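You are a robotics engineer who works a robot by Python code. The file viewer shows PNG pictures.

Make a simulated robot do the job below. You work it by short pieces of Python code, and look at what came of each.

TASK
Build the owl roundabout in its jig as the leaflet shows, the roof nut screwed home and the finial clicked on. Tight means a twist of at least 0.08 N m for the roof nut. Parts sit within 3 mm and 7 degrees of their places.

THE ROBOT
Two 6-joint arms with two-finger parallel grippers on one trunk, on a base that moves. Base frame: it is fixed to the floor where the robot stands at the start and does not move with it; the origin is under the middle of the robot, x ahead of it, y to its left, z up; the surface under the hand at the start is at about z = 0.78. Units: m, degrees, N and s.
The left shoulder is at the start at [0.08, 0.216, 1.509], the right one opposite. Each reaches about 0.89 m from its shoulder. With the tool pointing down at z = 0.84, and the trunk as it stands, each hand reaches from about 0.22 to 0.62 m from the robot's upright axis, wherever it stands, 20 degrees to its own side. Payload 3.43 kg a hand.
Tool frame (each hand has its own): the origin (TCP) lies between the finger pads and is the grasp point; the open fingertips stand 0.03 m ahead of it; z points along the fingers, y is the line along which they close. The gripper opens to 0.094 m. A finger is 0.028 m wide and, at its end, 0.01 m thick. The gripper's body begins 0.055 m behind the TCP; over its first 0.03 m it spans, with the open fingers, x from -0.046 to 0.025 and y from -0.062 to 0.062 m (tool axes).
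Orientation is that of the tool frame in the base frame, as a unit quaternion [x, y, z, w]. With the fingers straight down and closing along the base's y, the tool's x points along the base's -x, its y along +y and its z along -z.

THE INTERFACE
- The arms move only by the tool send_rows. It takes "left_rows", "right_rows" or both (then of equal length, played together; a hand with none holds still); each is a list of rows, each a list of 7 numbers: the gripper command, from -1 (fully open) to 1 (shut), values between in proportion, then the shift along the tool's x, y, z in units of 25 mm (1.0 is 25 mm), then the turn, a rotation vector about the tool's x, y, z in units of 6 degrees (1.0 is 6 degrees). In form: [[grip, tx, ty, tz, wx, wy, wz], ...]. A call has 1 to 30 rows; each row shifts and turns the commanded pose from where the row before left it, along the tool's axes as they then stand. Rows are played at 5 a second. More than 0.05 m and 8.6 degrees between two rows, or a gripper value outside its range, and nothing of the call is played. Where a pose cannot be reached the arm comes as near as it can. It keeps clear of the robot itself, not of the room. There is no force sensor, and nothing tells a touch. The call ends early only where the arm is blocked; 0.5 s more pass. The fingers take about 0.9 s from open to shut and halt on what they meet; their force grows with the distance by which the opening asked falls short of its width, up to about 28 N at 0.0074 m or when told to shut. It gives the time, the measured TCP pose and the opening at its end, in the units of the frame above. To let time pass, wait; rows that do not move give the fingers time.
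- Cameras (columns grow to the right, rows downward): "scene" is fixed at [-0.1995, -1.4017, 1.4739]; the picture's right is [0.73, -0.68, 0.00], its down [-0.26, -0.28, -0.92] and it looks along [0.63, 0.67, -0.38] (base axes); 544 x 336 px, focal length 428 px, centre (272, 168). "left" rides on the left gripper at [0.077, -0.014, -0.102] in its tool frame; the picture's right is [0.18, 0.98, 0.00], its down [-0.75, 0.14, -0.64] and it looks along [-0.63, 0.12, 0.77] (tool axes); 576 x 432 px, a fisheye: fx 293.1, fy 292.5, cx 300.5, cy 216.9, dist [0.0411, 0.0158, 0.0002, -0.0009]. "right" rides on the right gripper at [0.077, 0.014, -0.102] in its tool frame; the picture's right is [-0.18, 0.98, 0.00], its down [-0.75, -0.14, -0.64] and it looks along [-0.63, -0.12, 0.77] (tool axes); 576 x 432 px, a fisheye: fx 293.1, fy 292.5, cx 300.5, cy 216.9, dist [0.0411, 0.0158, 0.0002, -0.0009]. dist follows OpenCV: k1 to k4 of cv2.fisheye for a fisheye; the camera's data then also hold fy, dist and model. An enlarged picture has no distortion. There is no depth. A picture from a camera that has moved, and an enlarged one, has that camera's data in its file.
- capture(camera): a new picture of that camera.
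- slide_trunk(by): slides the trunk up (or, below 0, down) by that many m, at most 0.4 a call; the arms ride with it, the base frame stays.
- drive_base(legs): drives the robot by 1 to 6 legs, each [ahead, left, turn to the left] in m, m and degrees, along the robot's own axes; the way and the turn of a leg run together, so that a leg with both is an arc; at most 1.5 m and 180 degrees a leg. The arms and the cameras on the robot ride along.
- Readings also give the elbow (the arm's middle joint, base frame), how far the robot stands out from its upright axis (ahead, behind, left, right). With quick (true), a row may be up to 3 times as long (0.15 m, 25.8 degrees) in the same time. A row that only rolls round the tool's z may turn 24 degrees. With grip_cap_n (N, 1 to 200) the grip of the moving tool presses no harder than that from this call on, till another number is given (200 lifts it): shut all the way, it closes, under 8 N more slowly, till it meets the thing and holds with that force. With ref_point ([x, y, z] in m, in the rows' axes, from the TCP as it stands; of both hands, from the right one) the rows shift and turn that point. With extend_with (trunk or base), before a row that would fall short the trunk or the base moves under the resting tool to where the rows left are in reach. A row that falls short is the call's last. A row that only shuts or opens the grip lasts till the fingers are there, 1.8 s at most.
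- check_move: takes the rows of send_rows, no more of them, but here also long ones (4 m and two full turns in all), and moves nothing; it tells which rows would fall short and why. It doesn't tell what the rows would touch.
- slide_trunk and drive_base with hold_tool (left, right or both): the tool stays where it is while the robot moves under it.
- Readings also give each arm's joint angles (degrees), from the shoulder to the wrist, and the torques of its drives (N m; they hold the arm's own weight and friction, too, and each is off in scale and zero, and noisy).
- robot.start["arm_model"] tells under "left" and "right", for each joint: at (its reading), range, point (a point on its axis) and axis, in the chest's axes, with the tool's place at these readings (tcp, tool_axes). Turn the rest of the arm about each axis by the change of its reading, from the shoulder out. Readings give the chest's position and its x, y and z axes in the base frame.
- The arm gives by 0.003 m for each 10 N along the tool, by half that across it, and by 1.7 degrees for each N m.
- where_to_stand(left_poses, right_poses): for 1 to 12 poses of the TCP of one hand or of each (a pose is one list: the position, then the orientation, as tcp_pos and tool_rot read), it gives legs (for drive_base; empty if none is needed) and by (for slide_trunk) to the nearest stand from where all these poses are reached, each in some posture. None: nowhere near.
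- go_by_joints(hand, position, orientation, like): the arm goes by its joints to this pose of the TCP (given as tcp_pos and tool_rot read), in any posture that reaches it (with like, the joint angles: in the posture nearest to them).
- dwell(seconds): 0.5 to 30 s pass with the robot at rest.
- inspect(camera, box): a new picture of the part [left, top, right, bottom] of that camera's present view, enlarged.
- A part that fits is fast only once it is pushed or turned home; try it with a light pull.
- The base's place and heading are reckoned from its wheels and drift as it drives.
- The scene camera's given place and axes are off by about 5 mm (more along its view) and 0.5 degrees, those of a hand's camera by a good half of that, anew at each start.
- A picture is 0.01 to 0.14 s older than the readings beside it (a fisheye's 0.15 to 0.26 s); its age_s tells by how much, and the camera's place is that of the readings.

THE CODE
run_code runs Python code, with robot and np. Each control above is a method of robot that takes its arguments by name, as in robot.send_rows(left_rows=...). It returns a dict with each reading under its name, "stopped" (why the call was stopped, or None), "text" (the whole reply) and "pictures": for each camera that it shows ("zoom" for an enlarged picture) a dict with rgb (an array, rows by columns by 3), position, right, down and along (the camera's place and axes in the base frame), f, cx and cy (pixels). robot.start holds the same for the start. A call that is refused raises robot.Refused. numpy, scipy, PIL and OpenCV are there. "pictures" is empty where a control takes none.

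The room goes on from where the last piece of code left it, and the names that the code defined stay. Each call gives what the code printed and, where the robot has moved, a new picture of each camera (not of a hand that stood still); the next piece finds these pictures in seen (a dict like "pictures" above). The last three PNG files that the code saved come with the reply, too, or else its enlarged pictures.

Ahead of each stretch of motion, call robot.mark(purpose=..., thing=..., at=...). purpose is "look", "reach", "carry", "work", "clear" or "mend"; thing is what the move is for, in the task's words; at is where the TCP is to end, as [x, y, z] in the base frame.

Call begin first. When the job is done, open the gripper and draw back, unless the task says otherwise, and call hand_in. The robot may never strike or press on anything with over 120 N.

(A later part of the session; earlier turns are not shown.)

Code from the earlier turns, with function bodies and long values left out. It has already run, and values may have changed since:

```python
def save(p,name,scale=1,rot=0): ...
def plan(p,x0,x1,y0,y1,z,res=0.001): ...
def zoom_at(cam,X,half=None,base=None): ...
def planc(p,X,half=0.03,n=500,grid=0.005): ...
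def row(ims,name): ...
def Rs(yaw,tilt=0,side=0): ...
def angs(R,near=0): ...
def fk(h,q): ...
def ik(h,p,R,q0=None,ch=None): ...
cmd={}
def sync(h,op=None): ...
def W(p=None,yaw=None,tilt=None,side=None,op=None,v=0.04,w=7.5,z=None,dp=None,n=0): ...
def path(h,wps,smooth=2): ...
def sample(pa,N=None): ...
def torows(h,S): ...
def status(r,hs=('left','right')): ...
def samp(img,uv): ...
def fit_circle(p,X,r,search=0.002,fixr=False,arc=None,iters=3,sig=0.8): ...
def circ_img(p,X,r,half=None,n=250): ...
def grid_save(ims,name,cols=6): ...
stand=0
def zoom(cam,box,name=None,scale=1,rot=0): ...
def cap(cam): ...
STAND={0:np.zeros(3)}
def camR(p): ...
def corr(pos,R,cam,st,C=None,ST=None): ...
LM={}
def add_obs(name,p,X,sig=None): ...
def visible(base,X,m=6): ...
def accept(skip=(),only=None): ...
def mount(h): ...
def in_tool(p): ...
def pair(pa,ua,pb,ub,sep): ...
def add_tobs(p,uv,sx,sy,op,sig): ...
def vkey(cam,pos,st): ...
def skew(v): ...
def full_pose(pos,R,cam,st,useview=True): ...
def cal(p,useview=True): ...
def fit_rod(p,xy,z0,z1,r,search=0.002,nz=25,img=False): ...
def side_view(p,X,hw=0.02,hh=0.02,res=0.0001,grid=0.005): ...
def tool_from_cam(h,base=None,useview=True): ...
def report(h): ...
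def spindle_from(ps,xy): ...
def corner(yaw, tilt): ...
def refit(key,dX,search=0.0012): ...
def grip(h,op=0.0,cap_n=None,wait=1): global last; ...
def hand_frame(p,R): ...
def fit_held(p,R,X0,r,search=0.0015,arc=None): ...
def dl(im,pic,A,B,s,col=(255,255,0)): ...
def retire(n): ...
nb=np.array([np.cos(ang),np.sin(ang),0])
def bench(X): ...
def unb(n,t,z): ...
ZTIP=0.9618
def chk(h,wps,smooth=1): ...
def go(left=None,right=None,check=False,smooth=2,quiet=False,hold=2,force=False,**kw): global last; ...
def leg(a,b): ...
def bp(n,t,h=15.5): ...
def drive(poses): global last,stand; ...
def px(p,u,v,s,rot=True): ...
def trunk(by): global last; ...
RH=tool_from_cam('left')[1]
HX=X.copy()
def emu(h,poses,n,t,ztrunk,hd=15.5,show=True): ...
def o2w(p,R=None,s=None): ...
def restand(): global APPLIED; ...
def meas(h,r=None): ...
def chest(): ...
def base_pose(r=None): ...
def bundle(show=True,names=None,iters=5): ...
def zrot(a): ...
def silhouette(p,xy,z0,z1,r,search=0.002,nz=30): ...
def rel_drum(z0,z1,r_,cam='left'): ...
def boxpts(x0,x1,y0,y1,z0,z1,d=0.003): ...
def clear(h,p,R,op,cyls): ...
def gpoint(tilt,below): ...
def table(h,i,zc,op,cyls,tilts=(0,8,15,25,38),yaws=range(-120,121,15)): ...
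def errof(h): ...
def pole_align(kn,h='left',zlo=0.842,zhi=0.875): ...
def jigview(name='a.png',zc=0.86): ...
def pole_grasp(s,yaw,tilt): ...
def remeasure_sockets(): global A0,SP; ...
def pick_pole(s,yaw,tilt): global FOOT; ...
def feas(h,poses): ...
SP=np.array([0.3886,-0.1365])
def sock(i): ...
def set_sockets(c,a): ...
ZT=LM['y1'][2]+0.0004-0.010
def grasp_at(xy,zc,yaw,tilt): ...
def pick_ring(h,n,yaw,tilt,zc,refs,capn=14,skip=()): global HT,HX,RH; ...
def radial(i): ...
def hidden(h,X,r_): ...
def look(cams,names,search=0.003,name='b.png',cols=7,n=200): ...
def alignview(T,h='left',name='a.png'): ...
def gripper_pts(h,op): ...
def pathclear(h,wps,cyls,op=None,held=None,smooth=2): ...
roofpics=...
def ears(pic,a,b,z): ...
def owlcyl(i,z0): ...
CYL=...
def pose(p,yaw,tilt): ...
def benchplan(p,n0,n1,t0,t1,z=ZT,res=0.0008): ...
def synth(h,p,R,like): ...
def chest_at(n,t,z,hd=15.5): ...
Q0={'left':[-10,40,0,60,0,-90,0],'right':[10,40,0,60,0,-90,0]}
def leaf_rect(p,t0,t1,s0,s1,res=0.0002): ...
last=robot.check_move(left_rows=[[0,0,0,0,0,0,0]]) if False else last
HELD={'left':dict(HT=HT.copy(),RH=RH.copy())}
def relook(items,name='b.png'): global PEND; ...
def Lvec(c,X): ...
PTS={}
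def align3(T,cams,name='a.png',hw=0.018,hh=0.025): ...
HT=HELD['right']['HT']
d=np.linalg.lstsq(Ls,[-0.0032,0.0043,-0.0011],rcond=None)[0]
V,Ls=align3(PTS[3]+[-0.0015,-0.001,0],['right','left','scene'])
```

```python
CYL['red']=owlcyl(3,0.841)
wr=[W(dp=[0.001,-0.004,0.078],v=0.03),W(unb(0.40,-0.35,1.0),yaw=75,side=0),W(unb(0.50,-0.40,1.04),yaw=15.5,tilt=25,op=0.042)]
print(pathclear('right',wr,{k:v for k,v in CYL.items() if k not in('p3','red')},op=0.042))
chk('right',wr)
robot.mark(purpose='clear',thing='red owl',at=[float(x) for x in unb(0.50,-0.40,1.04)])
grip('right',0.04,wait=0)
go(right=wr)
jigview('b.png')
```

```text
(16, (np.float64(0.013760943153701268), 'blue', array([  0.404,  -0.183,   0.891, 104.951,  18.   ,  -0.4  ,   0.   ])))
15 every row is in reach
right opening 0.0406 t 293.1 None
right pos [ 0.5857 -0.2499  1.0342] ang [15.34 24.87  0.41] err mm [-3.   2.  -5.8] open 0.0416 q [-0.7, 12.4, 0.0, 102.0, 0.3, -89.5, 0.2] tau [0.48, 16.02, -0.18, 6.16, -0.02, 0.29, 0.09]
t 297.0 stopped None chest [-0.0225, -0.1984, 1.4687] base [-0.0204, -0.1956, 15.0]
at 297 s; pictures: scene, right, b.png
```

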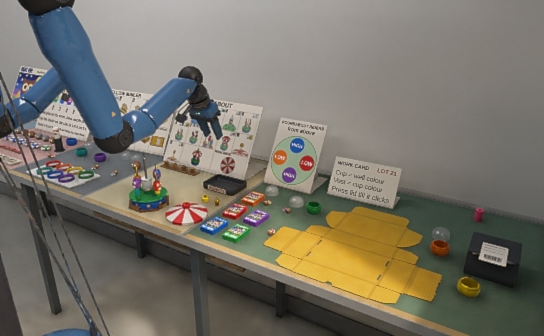

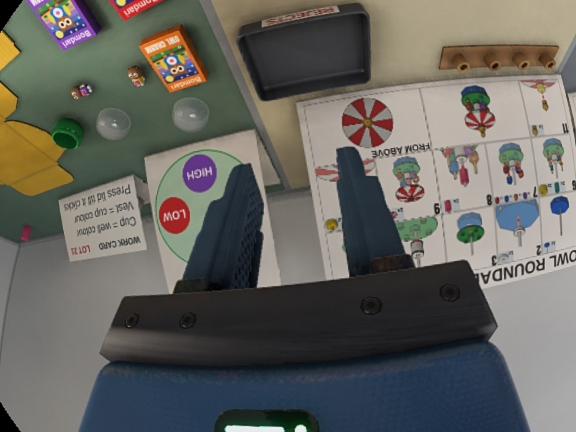

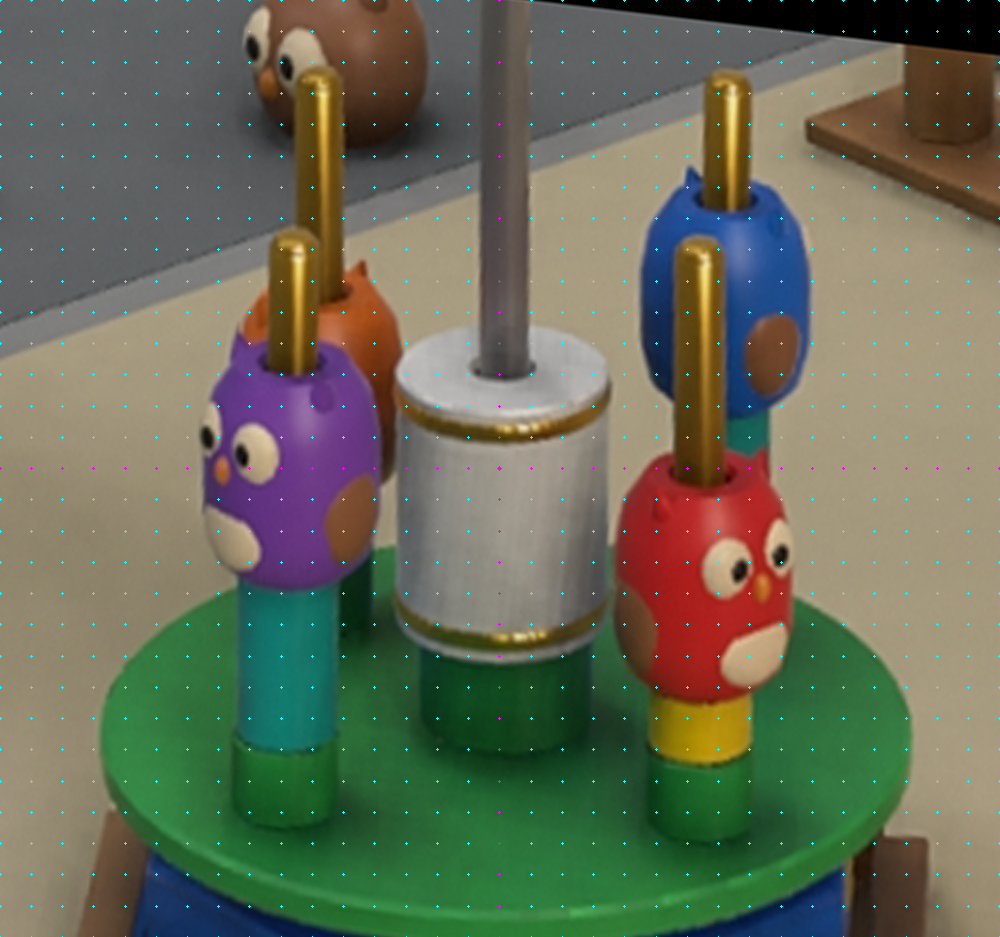

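```python
robot.mark(purpose='reach',thing='pink sleeve',at=[float(x) for x in LM['pink']])
drive([bp(-0.05,-0.80),bp(0.10,-0.98)])
robot.dwell(seconds=0.5)
print(bench(cmd['left'][:3]),bench(cmd['right'][:3]))
p=cal(zoom_at('right',LM['pink'],half=30));save(planc(p,LM['pink'],0.03,500,0.005),'a.png')
```

```text
legs [[ 0.038 -0.617  0.564]
 [ 0.15  -0.18   0.   ]]
['stands out: [0.609, 0.397, 0.308, 0.358]', 'chest position: [0.3539, -0.9079, 1.4685]', 'chest axes: [[0.967, 0.2547, 0.0017], [-0.2547, 0.967, -0.0024], [-0.0023, 0.0019, 1.0]]'] stopped None
left pos [ 0.7453 -0.629   1.0546] ang [-25.12  20.15   0.15] err mm [-4.5 -2.3  4.6] open 0.0405 q [-0.4, -0.3, 0.0, 123.0, 13.1, -106.5, -34.1] tau [0.14, 5.78, 0.01, 5.21, 0.47, 0.56, -0.1]
right pos [ 0.9652 -0.9616  1.037 ] ang [15.42 25.09  0.13] err mm [-1.6 -0.6 -3. ] open 0.0416 q [-0.7, 12.4, 0.0, 102.0, 0.3, -89.6, 0.2] tau [-0.12, 16.76, 0.66, 5.67, -0.27, 0.28, 0.04]
t 302.4 stopped None chest [0.3539, -0.9079, 1.4685] base [0.3546, -0.9124, 14.9]
bench [ 0.0901 -0.9668  0.    ] 14.888756960284285
[ 0.5551 -0.8043  1.05  ] [ 0.6747 -1.1844  1.04  ]
at 303 s; pictures: scene, right, left, a.png
```

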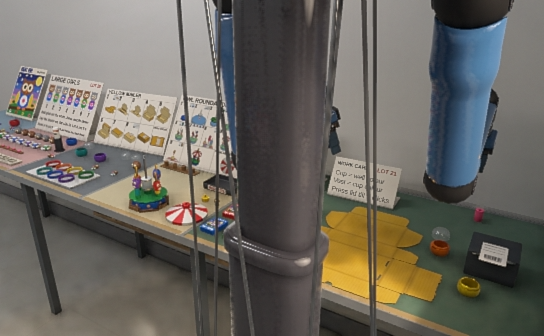

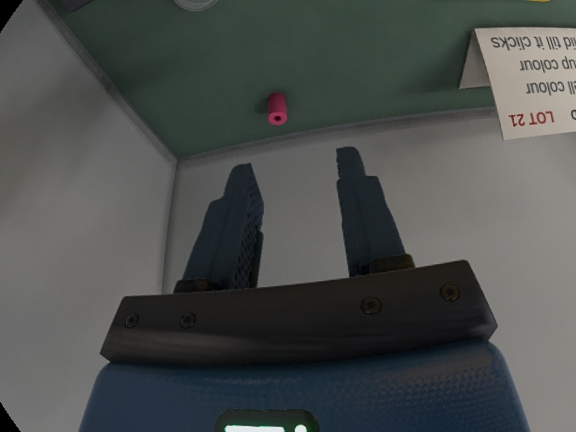

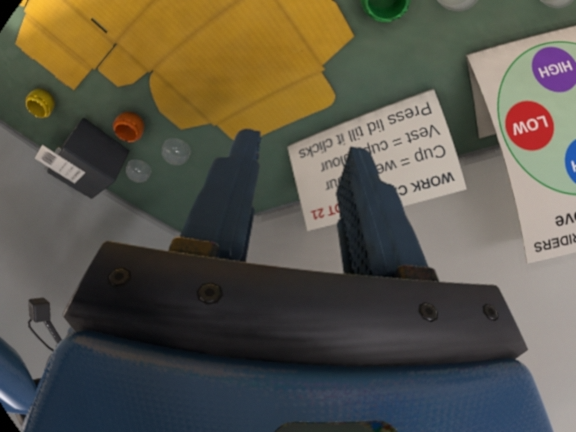

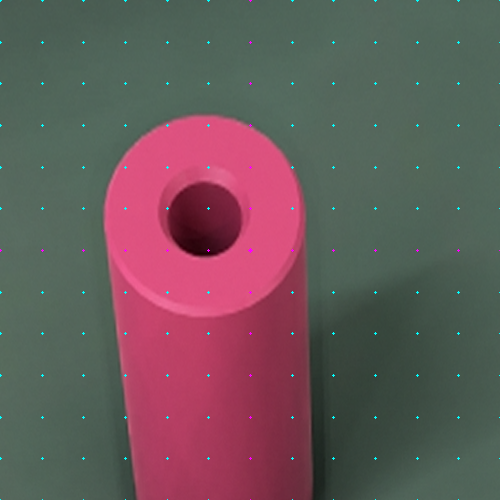

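```python
relook([('right','pink',(3.7,5.4))]);accept();bundle(show=False);print(STAND[stand],LM['pink'])
TP=25;DZ=0.16
gk=grasp_at(LM['pink'],ZT+0.016,15.5,TP);print(gk,bench(gk))
ch=chest();ch=(ch[0]-[0,0,DZ],ch[1]);print(ik('right',gk,Rs(15.5,TP),None,ch))
Q=gripper_pts('right',0.042)@Rs(15.5,TP).T+gk;print('farthest n',(Q@nb).max())
go(right=[W(gk+[0,0,0.04+DZ],yaw=15.5)],hold=0,quiet=True)
trunk(-DZ);robot.dwell(seconds=0.5)
look(['right'],['pink'],search=0.004)
print(errof('right'));status(last)
```

```text
pink right [3.6 5.4 0. ] 4.5 0.02
[-0.0076  0.0022 -0.0048] [ 1.1232 -0.964   0.8174]
[ 1.1196 -0.965   0.827 ] [ 0.821  -1.2291  0.827 ]
(array([  3.6,  38.7,   0. ,  51.2,   2.3, -65. ,  -5. ]), 0.0, array([ 0.724, -1.048,  1.05 ]))
farthest n 0.8463343999973144
trunk moved -0.15890000000000004 None
pink right d mm [1.63 0.78] r 4.58 e 0.02
[ 0.001  -0.0003 -0.0039]
left pos [ 0.7462 -0.6326  0.8948] ang [-25.4   20.04   0.1 ] err mm [-2.3 -3.2  4.8] open 0.0405 q [-0.3, -0.2, 0.0, 123.0, 13.1, -106.6, -34.1] tau [-0.27, 5.84, 0.22, 4.85, 0.26, 0.52, -0.09]
right pos [ 1.1199 -0.9652  0.8623] ang [15.41 24.64  0.34] err mm [ 0.3 -0.2 -4.7] open 0.0416 q [3.4, 38.0, 0.0, 59.1, 2.4, -72.6, -4.7] tau [-0.17, 25.93, -0.21, 5.66, -0.04, 0.33, 0.02]
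t 307.6 stopped None chest [0.3589, -0.9115, 1.3094] base [0.358, -0.9113, 14.6]
at 308 s; pictures: scene, right, left, b.png
```

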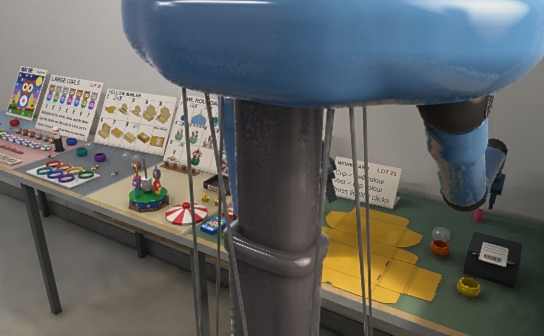

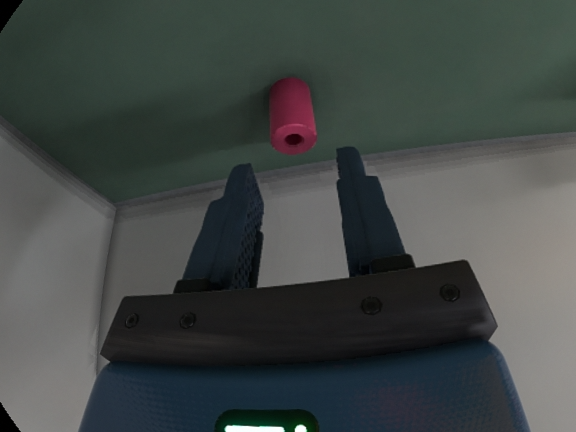

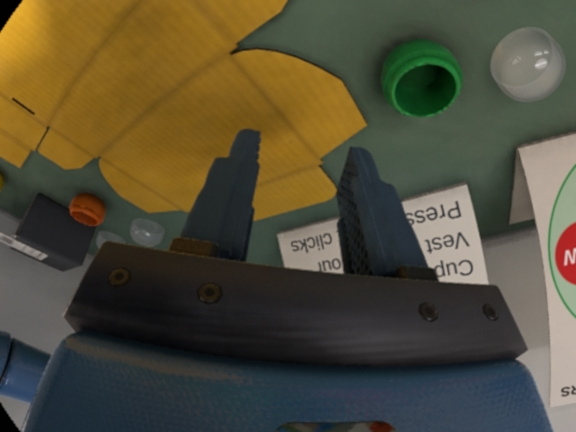

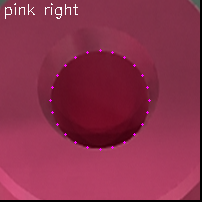

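```python
im=pick_ring('right','pink',15.5,TP,ZT+0.0175,[],capn=16)
pk=cal(zoom_at('right',LM['pink']-[0,0,0.014],half=55))
row([im,pk['rgb']],'a.png'); print(HT,HX,cmd['right']); report('right')
HELD['right']=dict(HT=HT.copy(),RH=RH.copy(),pic=pk);KH=LM['pink'][2]-ZT;print(KH)
```

```text
err [ 0.7585 -0.5714 -4.2072]
right opening 0.0227 t 311.9 None
no landmarks
held [-0.002   0.0007  0.0097] r 4.66 e 0.12 corner z 0.794278468338476
[-0.002   0.0007  0.0097] [ 0.0054  0.0023 -0.008 ] [ 1.1191 -0.9647  0.8311 15.4773 25.      0.      0.    ]
right cam-derived tcp [ 1.118  -0.9667  0.8254] [15.33 24.89  0.69] minus cmd [-1.1 -2.  -5.7] | with view [-1.1 -2.  -5.7] [15.33 24.89  0.69]
0.0375456839339432
at 312 s; pictures: scene, right, a.png
```

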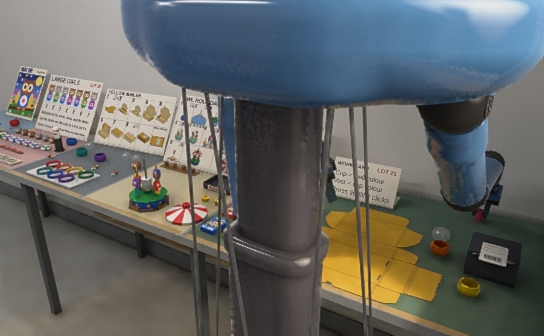

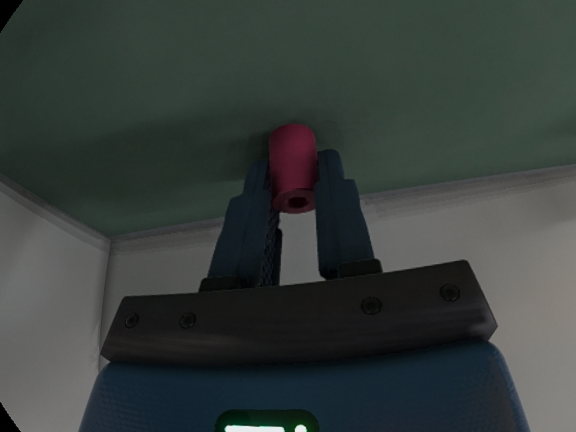

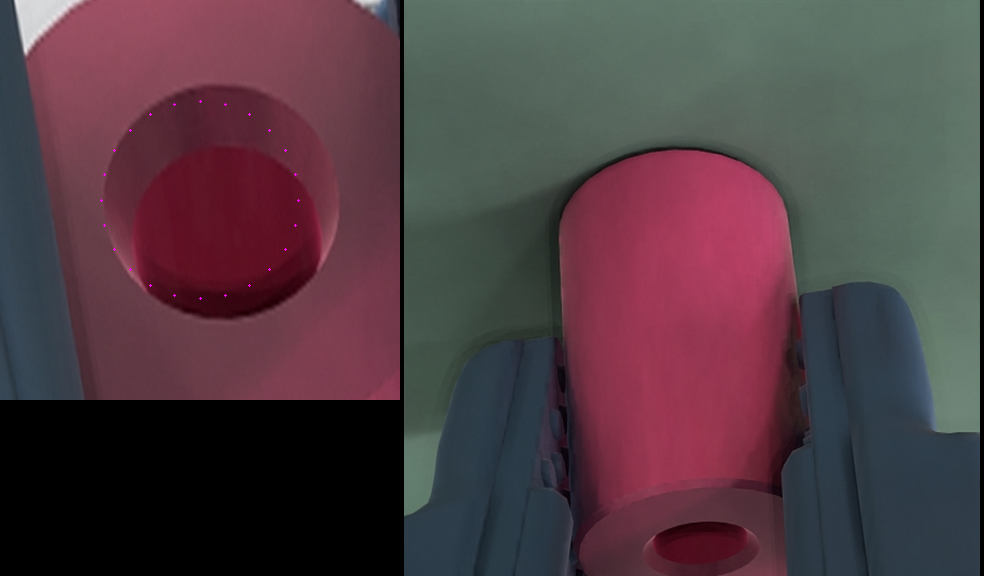

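```python
p,R=tool_from_cam('right');pic=cal(zoom_at('right',p+HX,half=35))
X,rr,e,q=fit_held(pic,RH,HX+[-0.0018,-0.0013,0],0.0044,0.0006);save(circ_img(q,X,rr,n=400),'a.png')
HT=RH.T@X;HELD['right']['HT']=HT.copy();print(HT,rr,e)
ROOF=np.array([0.441,-0.297]);FIN=np.array([0.555,-0.305])
for (n_,t_,z_) in ((-0.06,-0.18,1.509),(-0.05,-0.16,1.509),(-0.05,-0.2,1.509),(-0.07,-0.18,1.50)):
    ch=chest_at(n_,t_,z_);print(n_,t_,z_)
    for nm,p_,y,tl in (('sleeve',np.r_[SP,1.02],15.5,25),('roof pick',np.r_[ROOF,0.836],15,0),('roof top',np.r_[SP,1.035],15,0),('nut pick',np.r_[LM['nut'][:2],0.811],15,0),('fin pick',np.r_[FIN,0.82],15,0),('fin top',np.r_[SP,1.025],15,0)):
        q_=ik('right',p_,Rs(y,tl),Q0['right'],ch);print('  ',nm,q_[0],q_[1])
```

```text
[-0.0003 -0.      0.0089] 0.0042756622904673025 0.06888854198787323
-0.06 -0.18 1.509
   sleeve [-34.7 -11.    0.  118.3 -13.9 -86.5  33. ] 0.0
   roof pick [  1.5  -2.1   0.   79.6  -0.  -77.5  -1. ] 0.0
   roof top [ -26.7    2.1    0.   111.2    0.  -113.3   27.2] 0.0
   nut pick [ -0.7  21.4   0.   43.3  -0.  -64.7   1.2] 0.0
   fin pick [  6.1  19.6   0.   47.9  -0.  -67.6  -5.6] 0.0
   fin top [ -26.7    1.6    0.   109.9    0.  -111.5   27.2] 0.0
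-0.05 -0.16 1.509
   sleeve [-32.3 -14.1   0.  121.  -13.1 -85.5  30.9] 0.0
   roof pick [  5.1  -3.5   0.   81.1  -0.  -77.6  -4.6] 0.0
   roof top [ -24.5   -0.6    0.   114.3    0.  -113.7   25. ] 0.0
   nut pick [  2.   19.    0.   47.1  -0.  -66.1  -1.5] 0.0
   fin pick [  8.9  18.    0.   50.5  -0.  -68.5  -8.4] 0.0
   fin top [ -24.5   -1.1    0.   112.9    0.  -111.8   25. ] 0.0
-0.05 -0.2 1.509
   sleeve [-39.1 -10.3   0.  117.7 -15.5 -87.6  37.1] 0.0
   roof pick [ -2.1  -3.7   0.   81.3  -0.  -77.6   2.6] 0.0
   roof top [ -30.3    2.2    0.   111.1    0.  -113.3   30.8] 0.0
   nut pick [ -3.4  19.1   0.   46.9  -0.  -66.    3.9] 0.0
   fin pick [  3.6  17.    0.   52.   -0.  -69.   -3.1] 0.0
   fin top [ -30.3    1.7    0.   109.7    0.  -111.5   30.8] 0.0
-0.07 -0.18 1.5
   sleeve [-33.5  -9.3   0.  118.5 -13.5 -88.   31.5] 0.0
   roof pick [  1.4  -0.9   0.   80.   -0.  -79.1  -0.9] 0.0
   roof top [ -26.     3.8    0.   110.8    0.  -114.7   26.5] 0.0
   nut pick [ -0.7  22.6   0.   43.2  -0.  -65.8   1.2] 0.0
   fin pick [  6.   20.8   0.   47.9  -0.  -68.7  -5.5] 0.0
   fin top [ -26.     3.4    0.   109.5    0.  -112.9   26.5] 0.0
at 312 s; pictures: a.png
```

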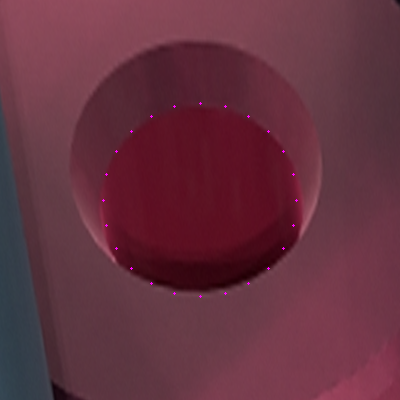

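```python
for y in (0,15.5,30,45):
    ps=[(np.r_[SP,z+KH]-Rs(y,TP)@HT,y,TP) for z in (0.975,0.876)]
    print(y,emu('right',ps,-0.06,-0.19,1.509,show=False)[:80],clear('right',ps[1][0],Rs(y,TP),0.033,{k:v for k,v in CYL.items()}))
robot.mark(purpose='carry',thing='pink sleeve to the spindle',at=[float(x) for x in np.r_[SP,1.02]])
print(last['trunk travel left (down, up)'] if 'trunk travel left (down, up)' in last else last.keys())
trunk(0.198)
go(right=[W(unb(0.62,-1.17,1.05))],hold=0,quiet=True)
drive([bp(-0.05,-0.80),bp(-0.065,-0.19)])
robot.dwell(seconds=0.5)
print(bench(cmd['left'][:3]),bench(cmd['right'][:3]))
ims=[]
for c,nm in (('left','s4'),('left','s3'),('right','s4'),('right','s3')):
    p=cal(zoom_at(c,LM[nm],half=24));ims.append(planc(p,LM[nm],0.03,300,0.005))
row(ims,'a.png')
```

```text
0 every row is in reach (np.float64(0.007647720594255936), 'p1')
15.5 every row is in reach (np.float64(0.00977595914164843), 'p3')
30 every row is in reach (np.float64(0.006957056224171044), 'p3')
45 every row is in reach (np.float64(0.004329822444102645), 'p3')
[-0.64, 0.2]
trunk moved 0.19740000000000002 None
legs [[-0.141  0.169  1.059]
 [-0.015  0.61   0.   ]]
['stands out: [0.558, 0.399, 0.374, 0.339]', 'chest position: [-0.0079, -0.2185, 1.5066]', 'chest axes: [[0.9586, 0.2847, 0.0], [-0.2847, 0.9586, 0.0015], [0.0005, -0.0014, 1.0]]'] stopped None
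left pos [0.3742 0.0744 1.0919] ang [-23.76  19.97   0.15] err mm [-2.2 -3.4  3.9] open 0.0405 q [-0.4, -0.3, 0.0, 123.0, 13.1, -106.5, -34.1] tau [-0.54, 6.02, 0.15, 5.03, 0.15, 0.39, -0.04]
right pos [ 0.5468 -0.2525  1.0464] ang [17.12 24.98  0.62] err mm [-2.2 -3.5 -3.6] open 0.0227 q [-3.2, 3.3, 0.0, 108.7, -0.5, -87.0, 2.1] tau [0.16, 13.18, -0.07, 6.08, -0.08, 0.17, -0.02]
t 322.6 stopped None chest [-0.0079, -0.2185, 1.5066] base [-0.0075, -0.2184, 16.5]
bench [-0.0742 -0.2038  0.    ] 16.244124342147288
[ 0.3835 -0.0257  1.088 ] [ 0.4625 -0.3867  1.05  ]
at 323 s; pictures: scene, right, left, a.png
```

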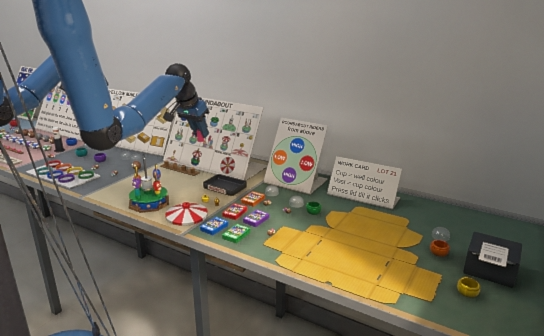

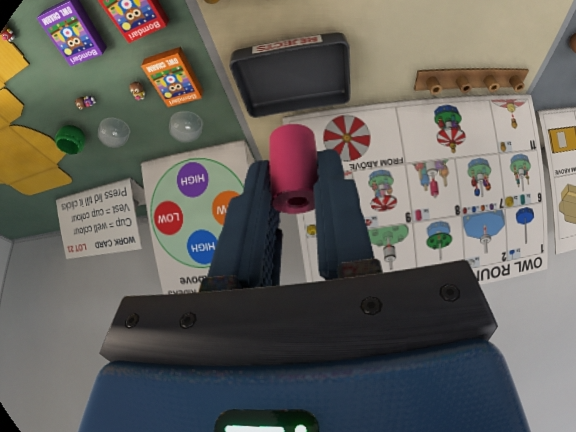

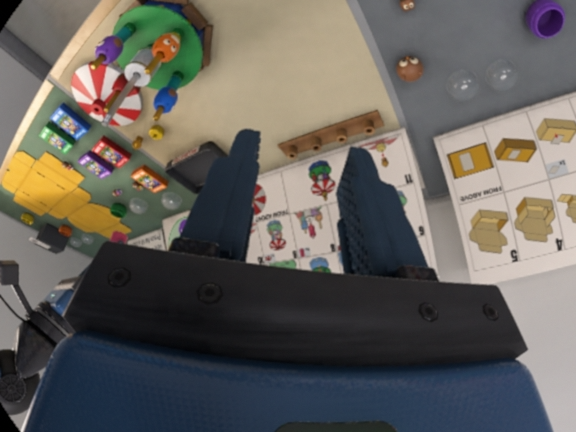

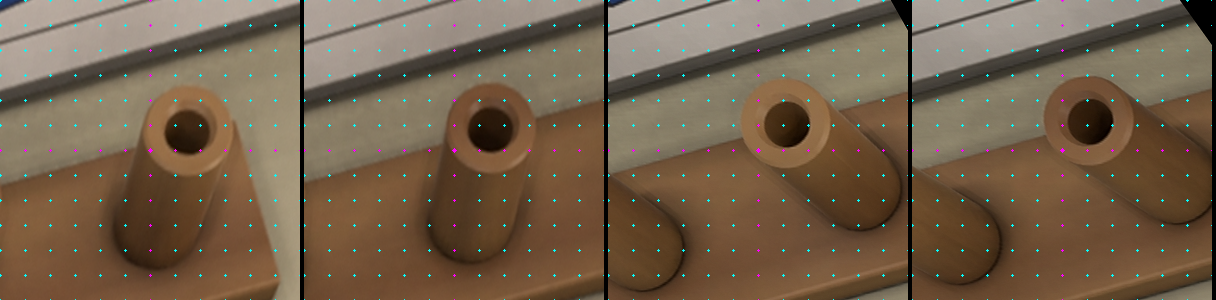

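```python
relook([('left','s4',(3.9,-7.7)),('left','s3',(4.4,-7.5)),('left','s2',(4.9,-7.3)),('right','s4',(5.4,-5.5)),('right','s3',(5.9,-5.3)),('right','s2',(6.4,-5.1)),('right','s1',(6.9,-4.9))])
accept();bundle(names=['s1','s4'])
print(errof('left'),errof('right'),bench(np.r_[base_pose()[:2],0]),base_pose()[2])
V,Ls=align3(np.r_[SP,ZTIP-0.012],['left','scene'])
p,R=tool_from_cam('right');pic=cal(zoom_at('right',p+R@HT,half=35))
X,rr,e,q=fit_held(pic,RH,RH@HT,0.0044,0.0008);print((RH.T@X-HT)*1000,rr,e)
print(angs(RH,15),angs(R,15),cmd['right'])
```

```text
s4 left [ 3.9 -7.6  0. ] 8.99 0.03
s3 left [ 4.4 -7.4  0. ] 8.98 0.02
s2 left [ 4.9 -7.2  0. ] 8.98 0.02
s4 right [ 5.4 -5.4  0. ] 8.98 0.03
s3 right [ 6.  -5.2  0. ] 8.99 0.05
s2 right [ 6.5 -5.1  0. ] 9.01 0.05
s1 right [ 7.1 -4.8  0. ] 9.06 0.05
scene [ 1.61  2.99 -2.6 ] [-0.035 -0.233 -0.382]
left [-0.62  1.51 11.14] [-0.031  0.058  0.274]
right [ 1.8  -3.68  1.14] [ 0.232 -0.141 -0.062]
finger [0.0135 0.0013 0.0281] 0.55
stand 7 [-0.0126  0.0009  0.007 ]
view right [ 1.021  -0.9794  0.924 ] [-0.26 -0.23 -0.33] [-0.004  0.008 -0.003]
view left [0.276  0.1048 1.1619] [0.34 0.47 0.02] [ 0.03  -0.014  0.022]
view right [ 0.4451 -0.269   1.1058] [-0.35 -0.47 -0.33] [-0.024  0.024  0.005]
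s1 [0.6059 0.1213 0.8046]  l0.04 l0.06 l0.05 l0.04 l0.11 l0.02 l0.03 l0.02 l0.10 r0.01
s4 [ 0.6462 -0.017   0.8045]  l0.07 l0.10 l0.08 l0.11 l0.04 l0.07 l0.07 l0.12 l0.07 r0.07
rms 0.1
[-0.0038 -0.0014  0.0043] [-0.002  -0.0002 -0.0047] [-0.0765 -0.2047  0.    ] 16.944626173478962
panel width 364 L [[0.9, 0.43], [-0.91, 0.42]]
[ 0.0563 -0.0097 -0.0262] 0.004274758199916664 0.08408322226365601
[15.3348 24.8931  0.6875] [17.8911 24.9966  0.399 ] [ 0.5474 -0.2436  1.05   17.9809 25.      0.      0.    ]
at 323 s; pictures: b.png, a.png
```

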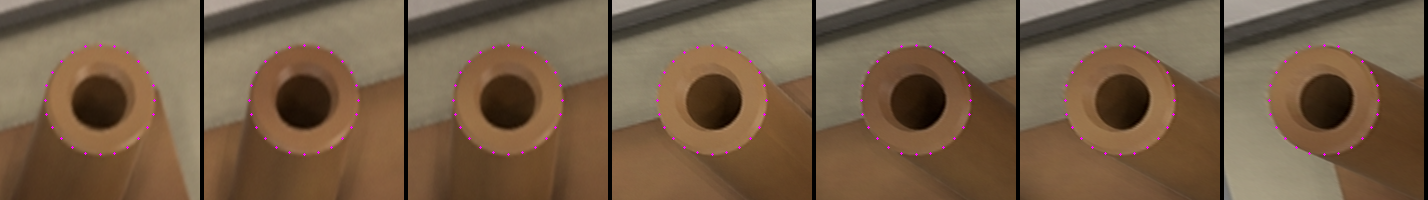

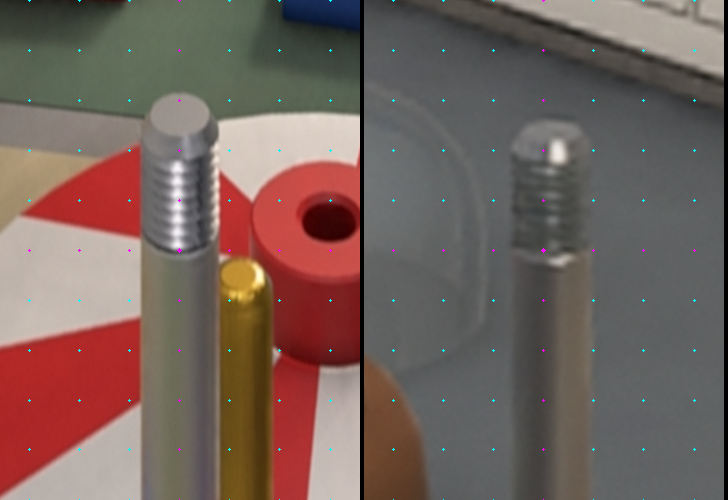

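```python
TIP=np.r_[SP+[0.0003,-0.0009],ZTIP]
yk=15.5
tgt=TIP+[0,0,0.005+KH]-Rs(yk,TP)@HT+[0.0012,0,0.004];print(tgt)
wps=[W(tgt+[0.025,-0.02,0.018],yaw=yk,side=-0.3),W(tgt+[0,0,0.006],v=0.018),W(tgt,v=0.008)]
print(pathclear('right',wps,{k:v for k,v in CYL.items()},op=0.024,held=(HT,0.012,KH)))
robot.mark(purpose='carry',thing='pink sleeve onto the spindle',at=[float(x) for x in tgt-[0,0,0.092]])
go(right=wps)
V,Ls=align3(TIP,['right','left','scene']);report('right')
```

```text
[ 0.3862 -0.1385  1.0163]
(8, (np.float64(0.008800260474183697), 'held-spindle', array([ 0.386, -0.138,  1.016, 15.5  , 25.   , -0.3  ,  0.   ])))
right pos [ 0.3854 -0.1374  1.0133] ang [15.37 25.1   0.44] err mm [-0.8  1.  -3. ] open 0.0227 q [-35.4, -8.4, 0.0, 115.3, -14.4, -86.3, 35.2] tau [0.44, 7.49, -0.26, 5.64, -0.46, 0.18, -0.06]
t 325.7 stopped None chest [-0.0083, -0.2168, 1.5073] base [-0.0076, -0.2182, 16.6]
panel width 364 L [[-0.11, 0.99], [0.9, 0.43], [-0.91, 0.42]]
right cam-derived tcp [ 0.384  -0.1358  1.0136] [15.29 24.98  0.47] minus cmd [-2.2  2.7 -2.7] | with view [-2.2  2.7 -2.7] [15.29 24.98  0.47]
at 326 s; pictures: scene, right, a.png
```

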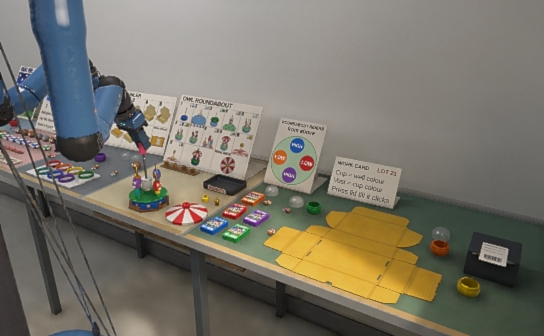

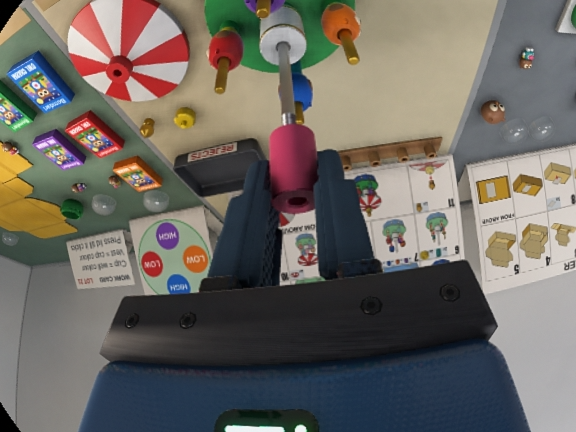

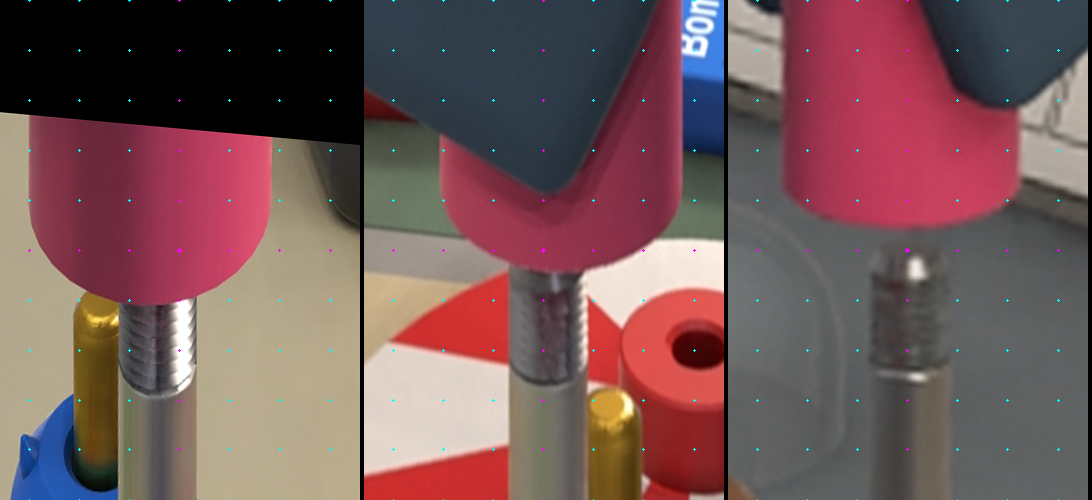

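```python
d=np.linalg.lstsq(Ls,[0.00075,-0.0013,0.00075],rcond=None)[0];print(d)
go(right=[W(dp=np.r_[-0.7*d,-0.003],n=1),W(dp=[0,0,-0.009],v=0.004),W(dp=[0,0,-0.018],v=0.008)])
V,Ls=align3(TIP-[0,0,0.02],['right','left','scene']);report('right');jigview('b.png',0.90)
```

```text
[-0.0012  0.0003]
right pos [ 0.3856 -0.1387  0.9847] ang [15.34 25.11  0.56] err mm [-1.5 -0.1 -1.6] open 0.0227 q [-35.2, -9.2, 0.0, 110.6, -14.5, -80.9, 36.4] tau [0.22, 7.06, -0.3, 6.24, -0.58, -0.14, 0.03]
t 327.6 stopped None chest [-0.0082, -0.2165, 1.5073] base [-0.0076, -0.2182, 16.5]
panel width 364 L [[-0.14, 0.99], [0.9, 0.43], [-0.91, 0.42]]
right cam-derived tcp [ 0.3857 -0.1397  0.984 ] [15.26 25.08  0.43] minus cmd [-1.3 -1.  -2.3] | with view [-1.3 -1.  -2.3] [15.26 25.08  0.43]
at 328 s; pictures: scene, right, a.png, b.png
```

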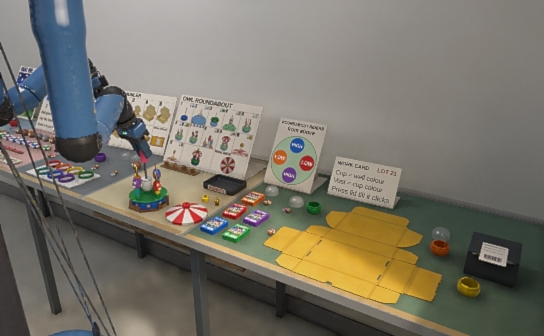

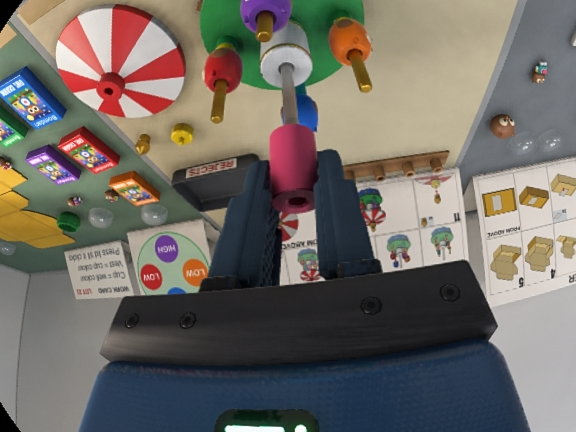

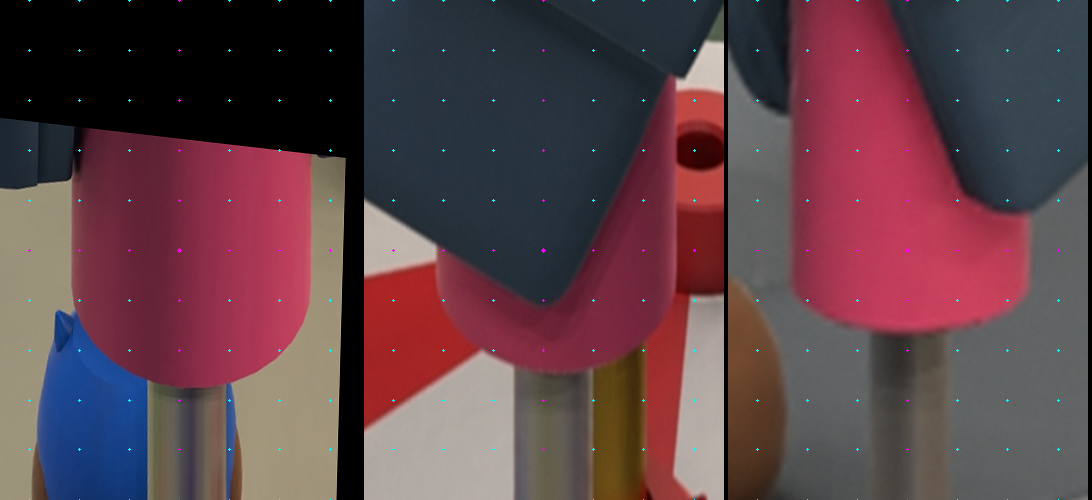

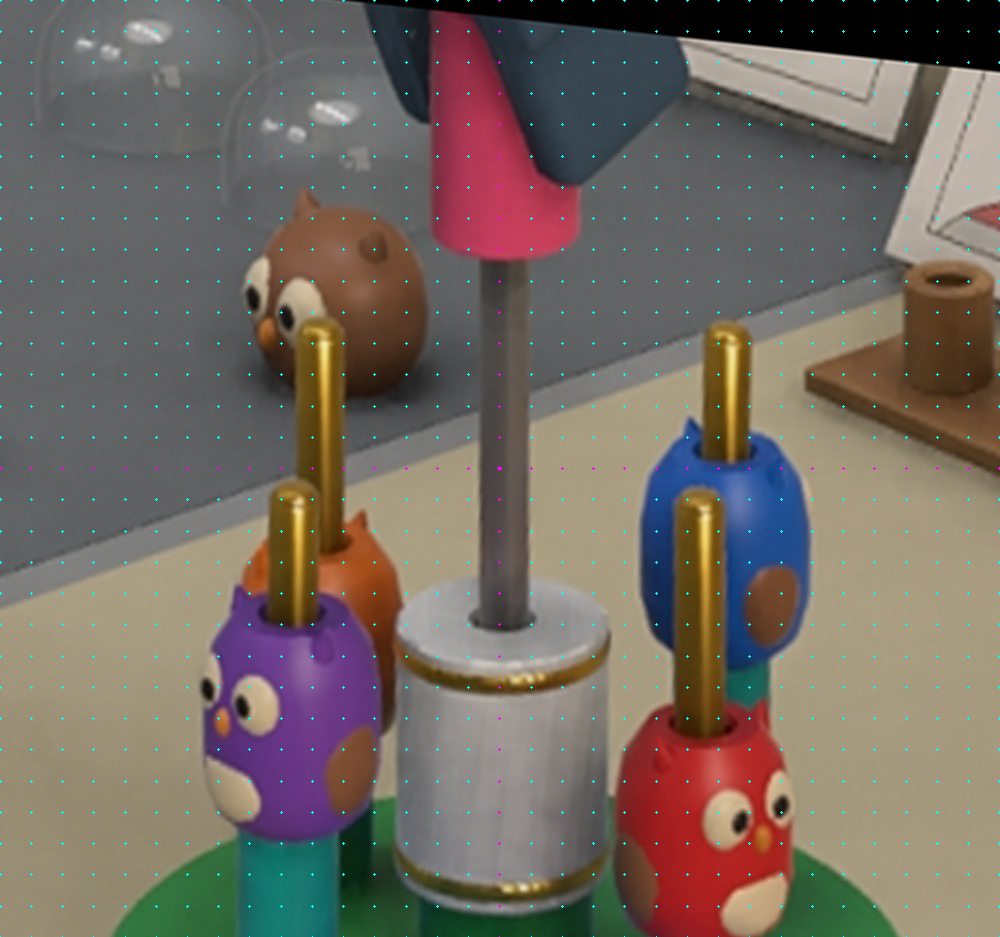

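```python
print(pathclear('right',[W(dp=[0,0,-0.062],v=0.008)],{k:v for k,v in CYL.items() if k!='spindle'},op=0.033))
go(right=[W(dp=[0.0002,0.0002,-0.054],v=0.016),W(dp=[0,0,-0.008],v=0.005)])
report('right');jigview('b.png',0.90)
# roof measurements from all views so far
roofpics.append(cal(zoom_at('right',np.r_[ROOF,0.815],half=50)));roofpics.append(cal(zoom_at('scene',np.r_[ROOF,0.81],half=28)))
row([planc(p,np.r_[ROOF,0.82],0.025,300,0.005) for p in (roofpics[0],roofpics[2],roofpics[3],roofpics[4])],'a.png')
save(side_view(roofpics[4],np.r_[ROOF,0.80],0.075,0.05,0.00015),'c.png')
```

```text
(9, (np.float64(0.009646460957188265), 'p3', array([ 0.387, -0.139,  0.924, 15.5  , 25.   , -0.3  ,  0.   ])))
right pos [ 0.3866 -0.1385  0.9228] ang [15.49 24.98  0.43] err mm [-0.6 -0.1 -1.5] open 0.0227 q [-34.9, -8.8, 0.0, 99.4, -15.0, -70.3, 38.9] tau [1.83, 7.43, 0.09, 5.78, -0.9, 0.06, -0.1]
t 329.3 stopped None chest [-0.0086, -0.2165, 1.5073] base [-0.0076, -0.2182, 16.5]
right cam-derived tcp [ 0.3873 -0.1374  0.9241] [15.37 24.91  0.47] minus cmd [ 0.1  1.  -0.2] | with view [ 0.1  1.  -0.2] [15.37 24.91  0.47]
at 329 s; pictures: scene, right, b.png, a.png, c.png
```

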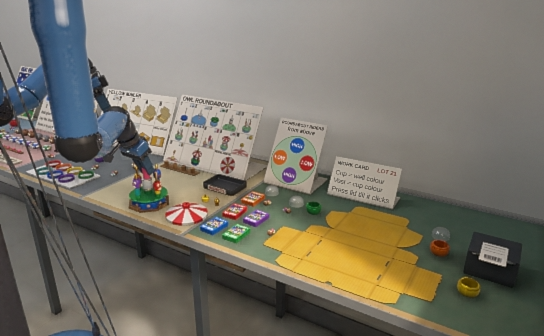

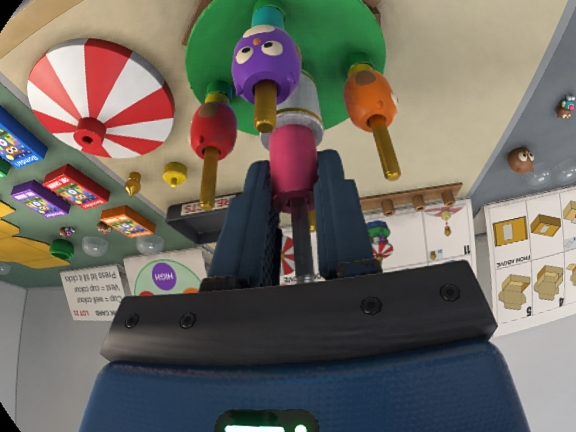

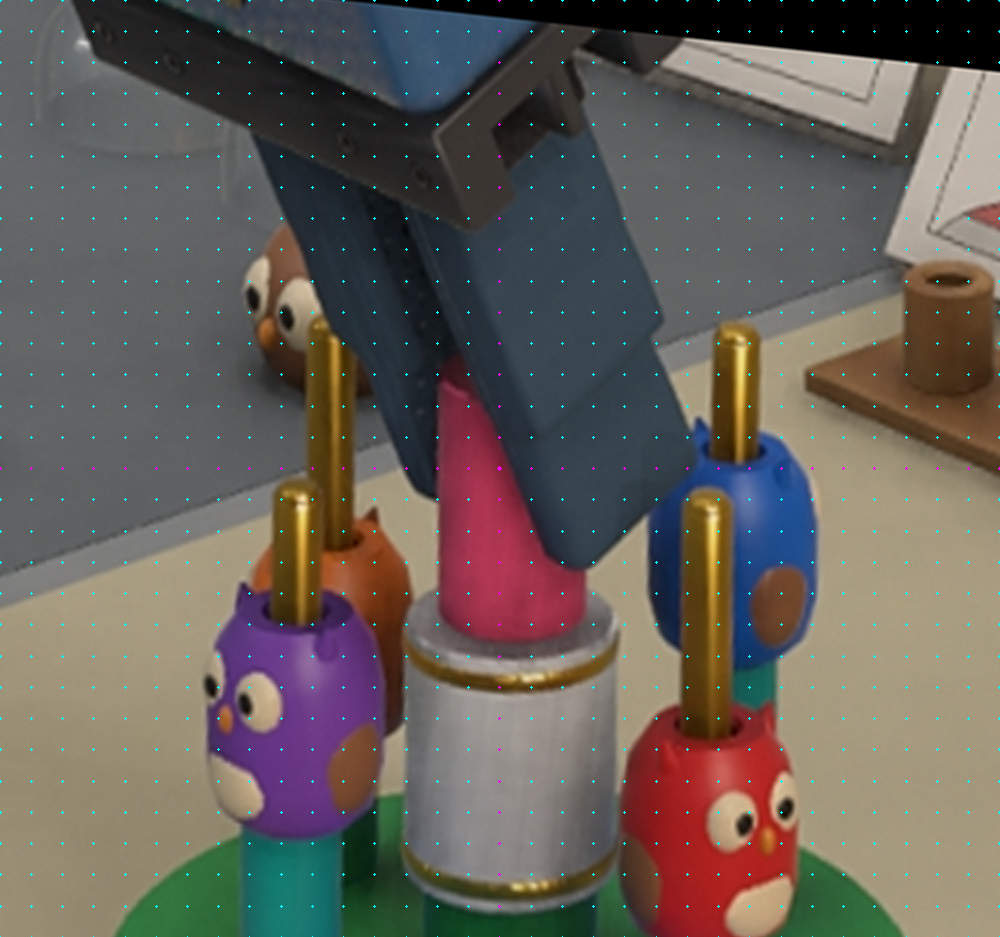

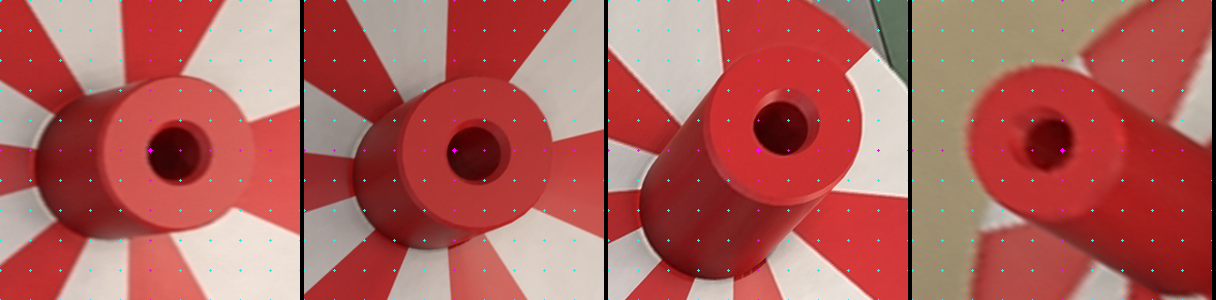

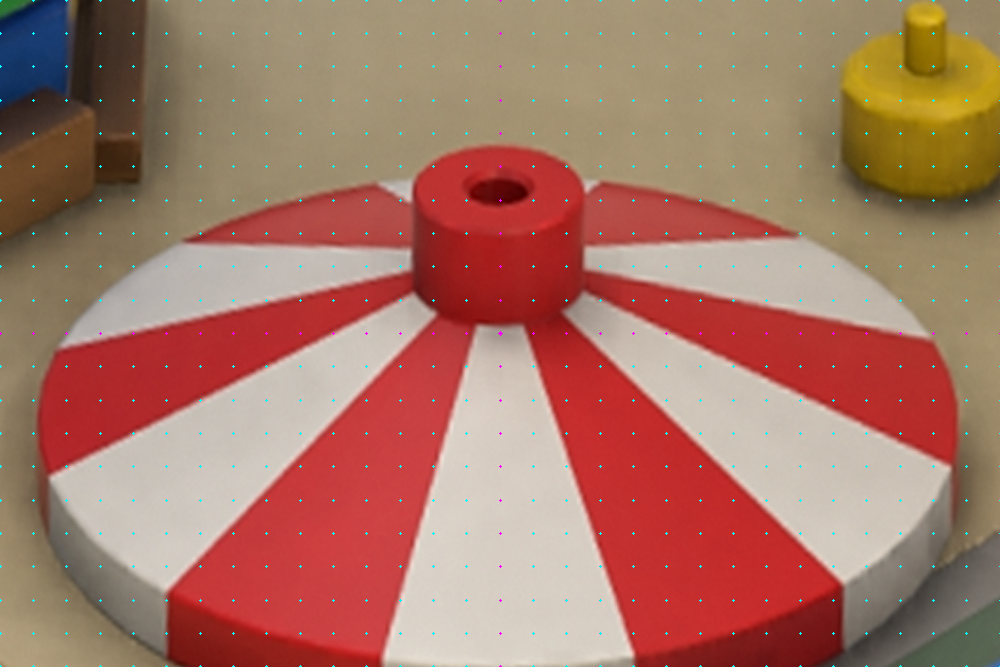

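```python
ps=cal(zoom_at('scene',np.r_[SP,0.80],half=30));save(side_view(ps,np.r_[SP,0.80],0.085,0.05,0.00016),'a.png')
pl=cal(zoom_at('left',np.r_[SP,0.80],half=65));save(planc(pl,np.r_[SP,0.795],0.095,800,0.01),'b.png')
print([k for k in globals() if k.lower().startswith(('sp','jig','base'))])
```

```text
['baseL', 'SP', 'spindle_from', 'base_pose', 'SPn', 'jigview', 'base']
at 329 s; pictures: a.png, b.png
```

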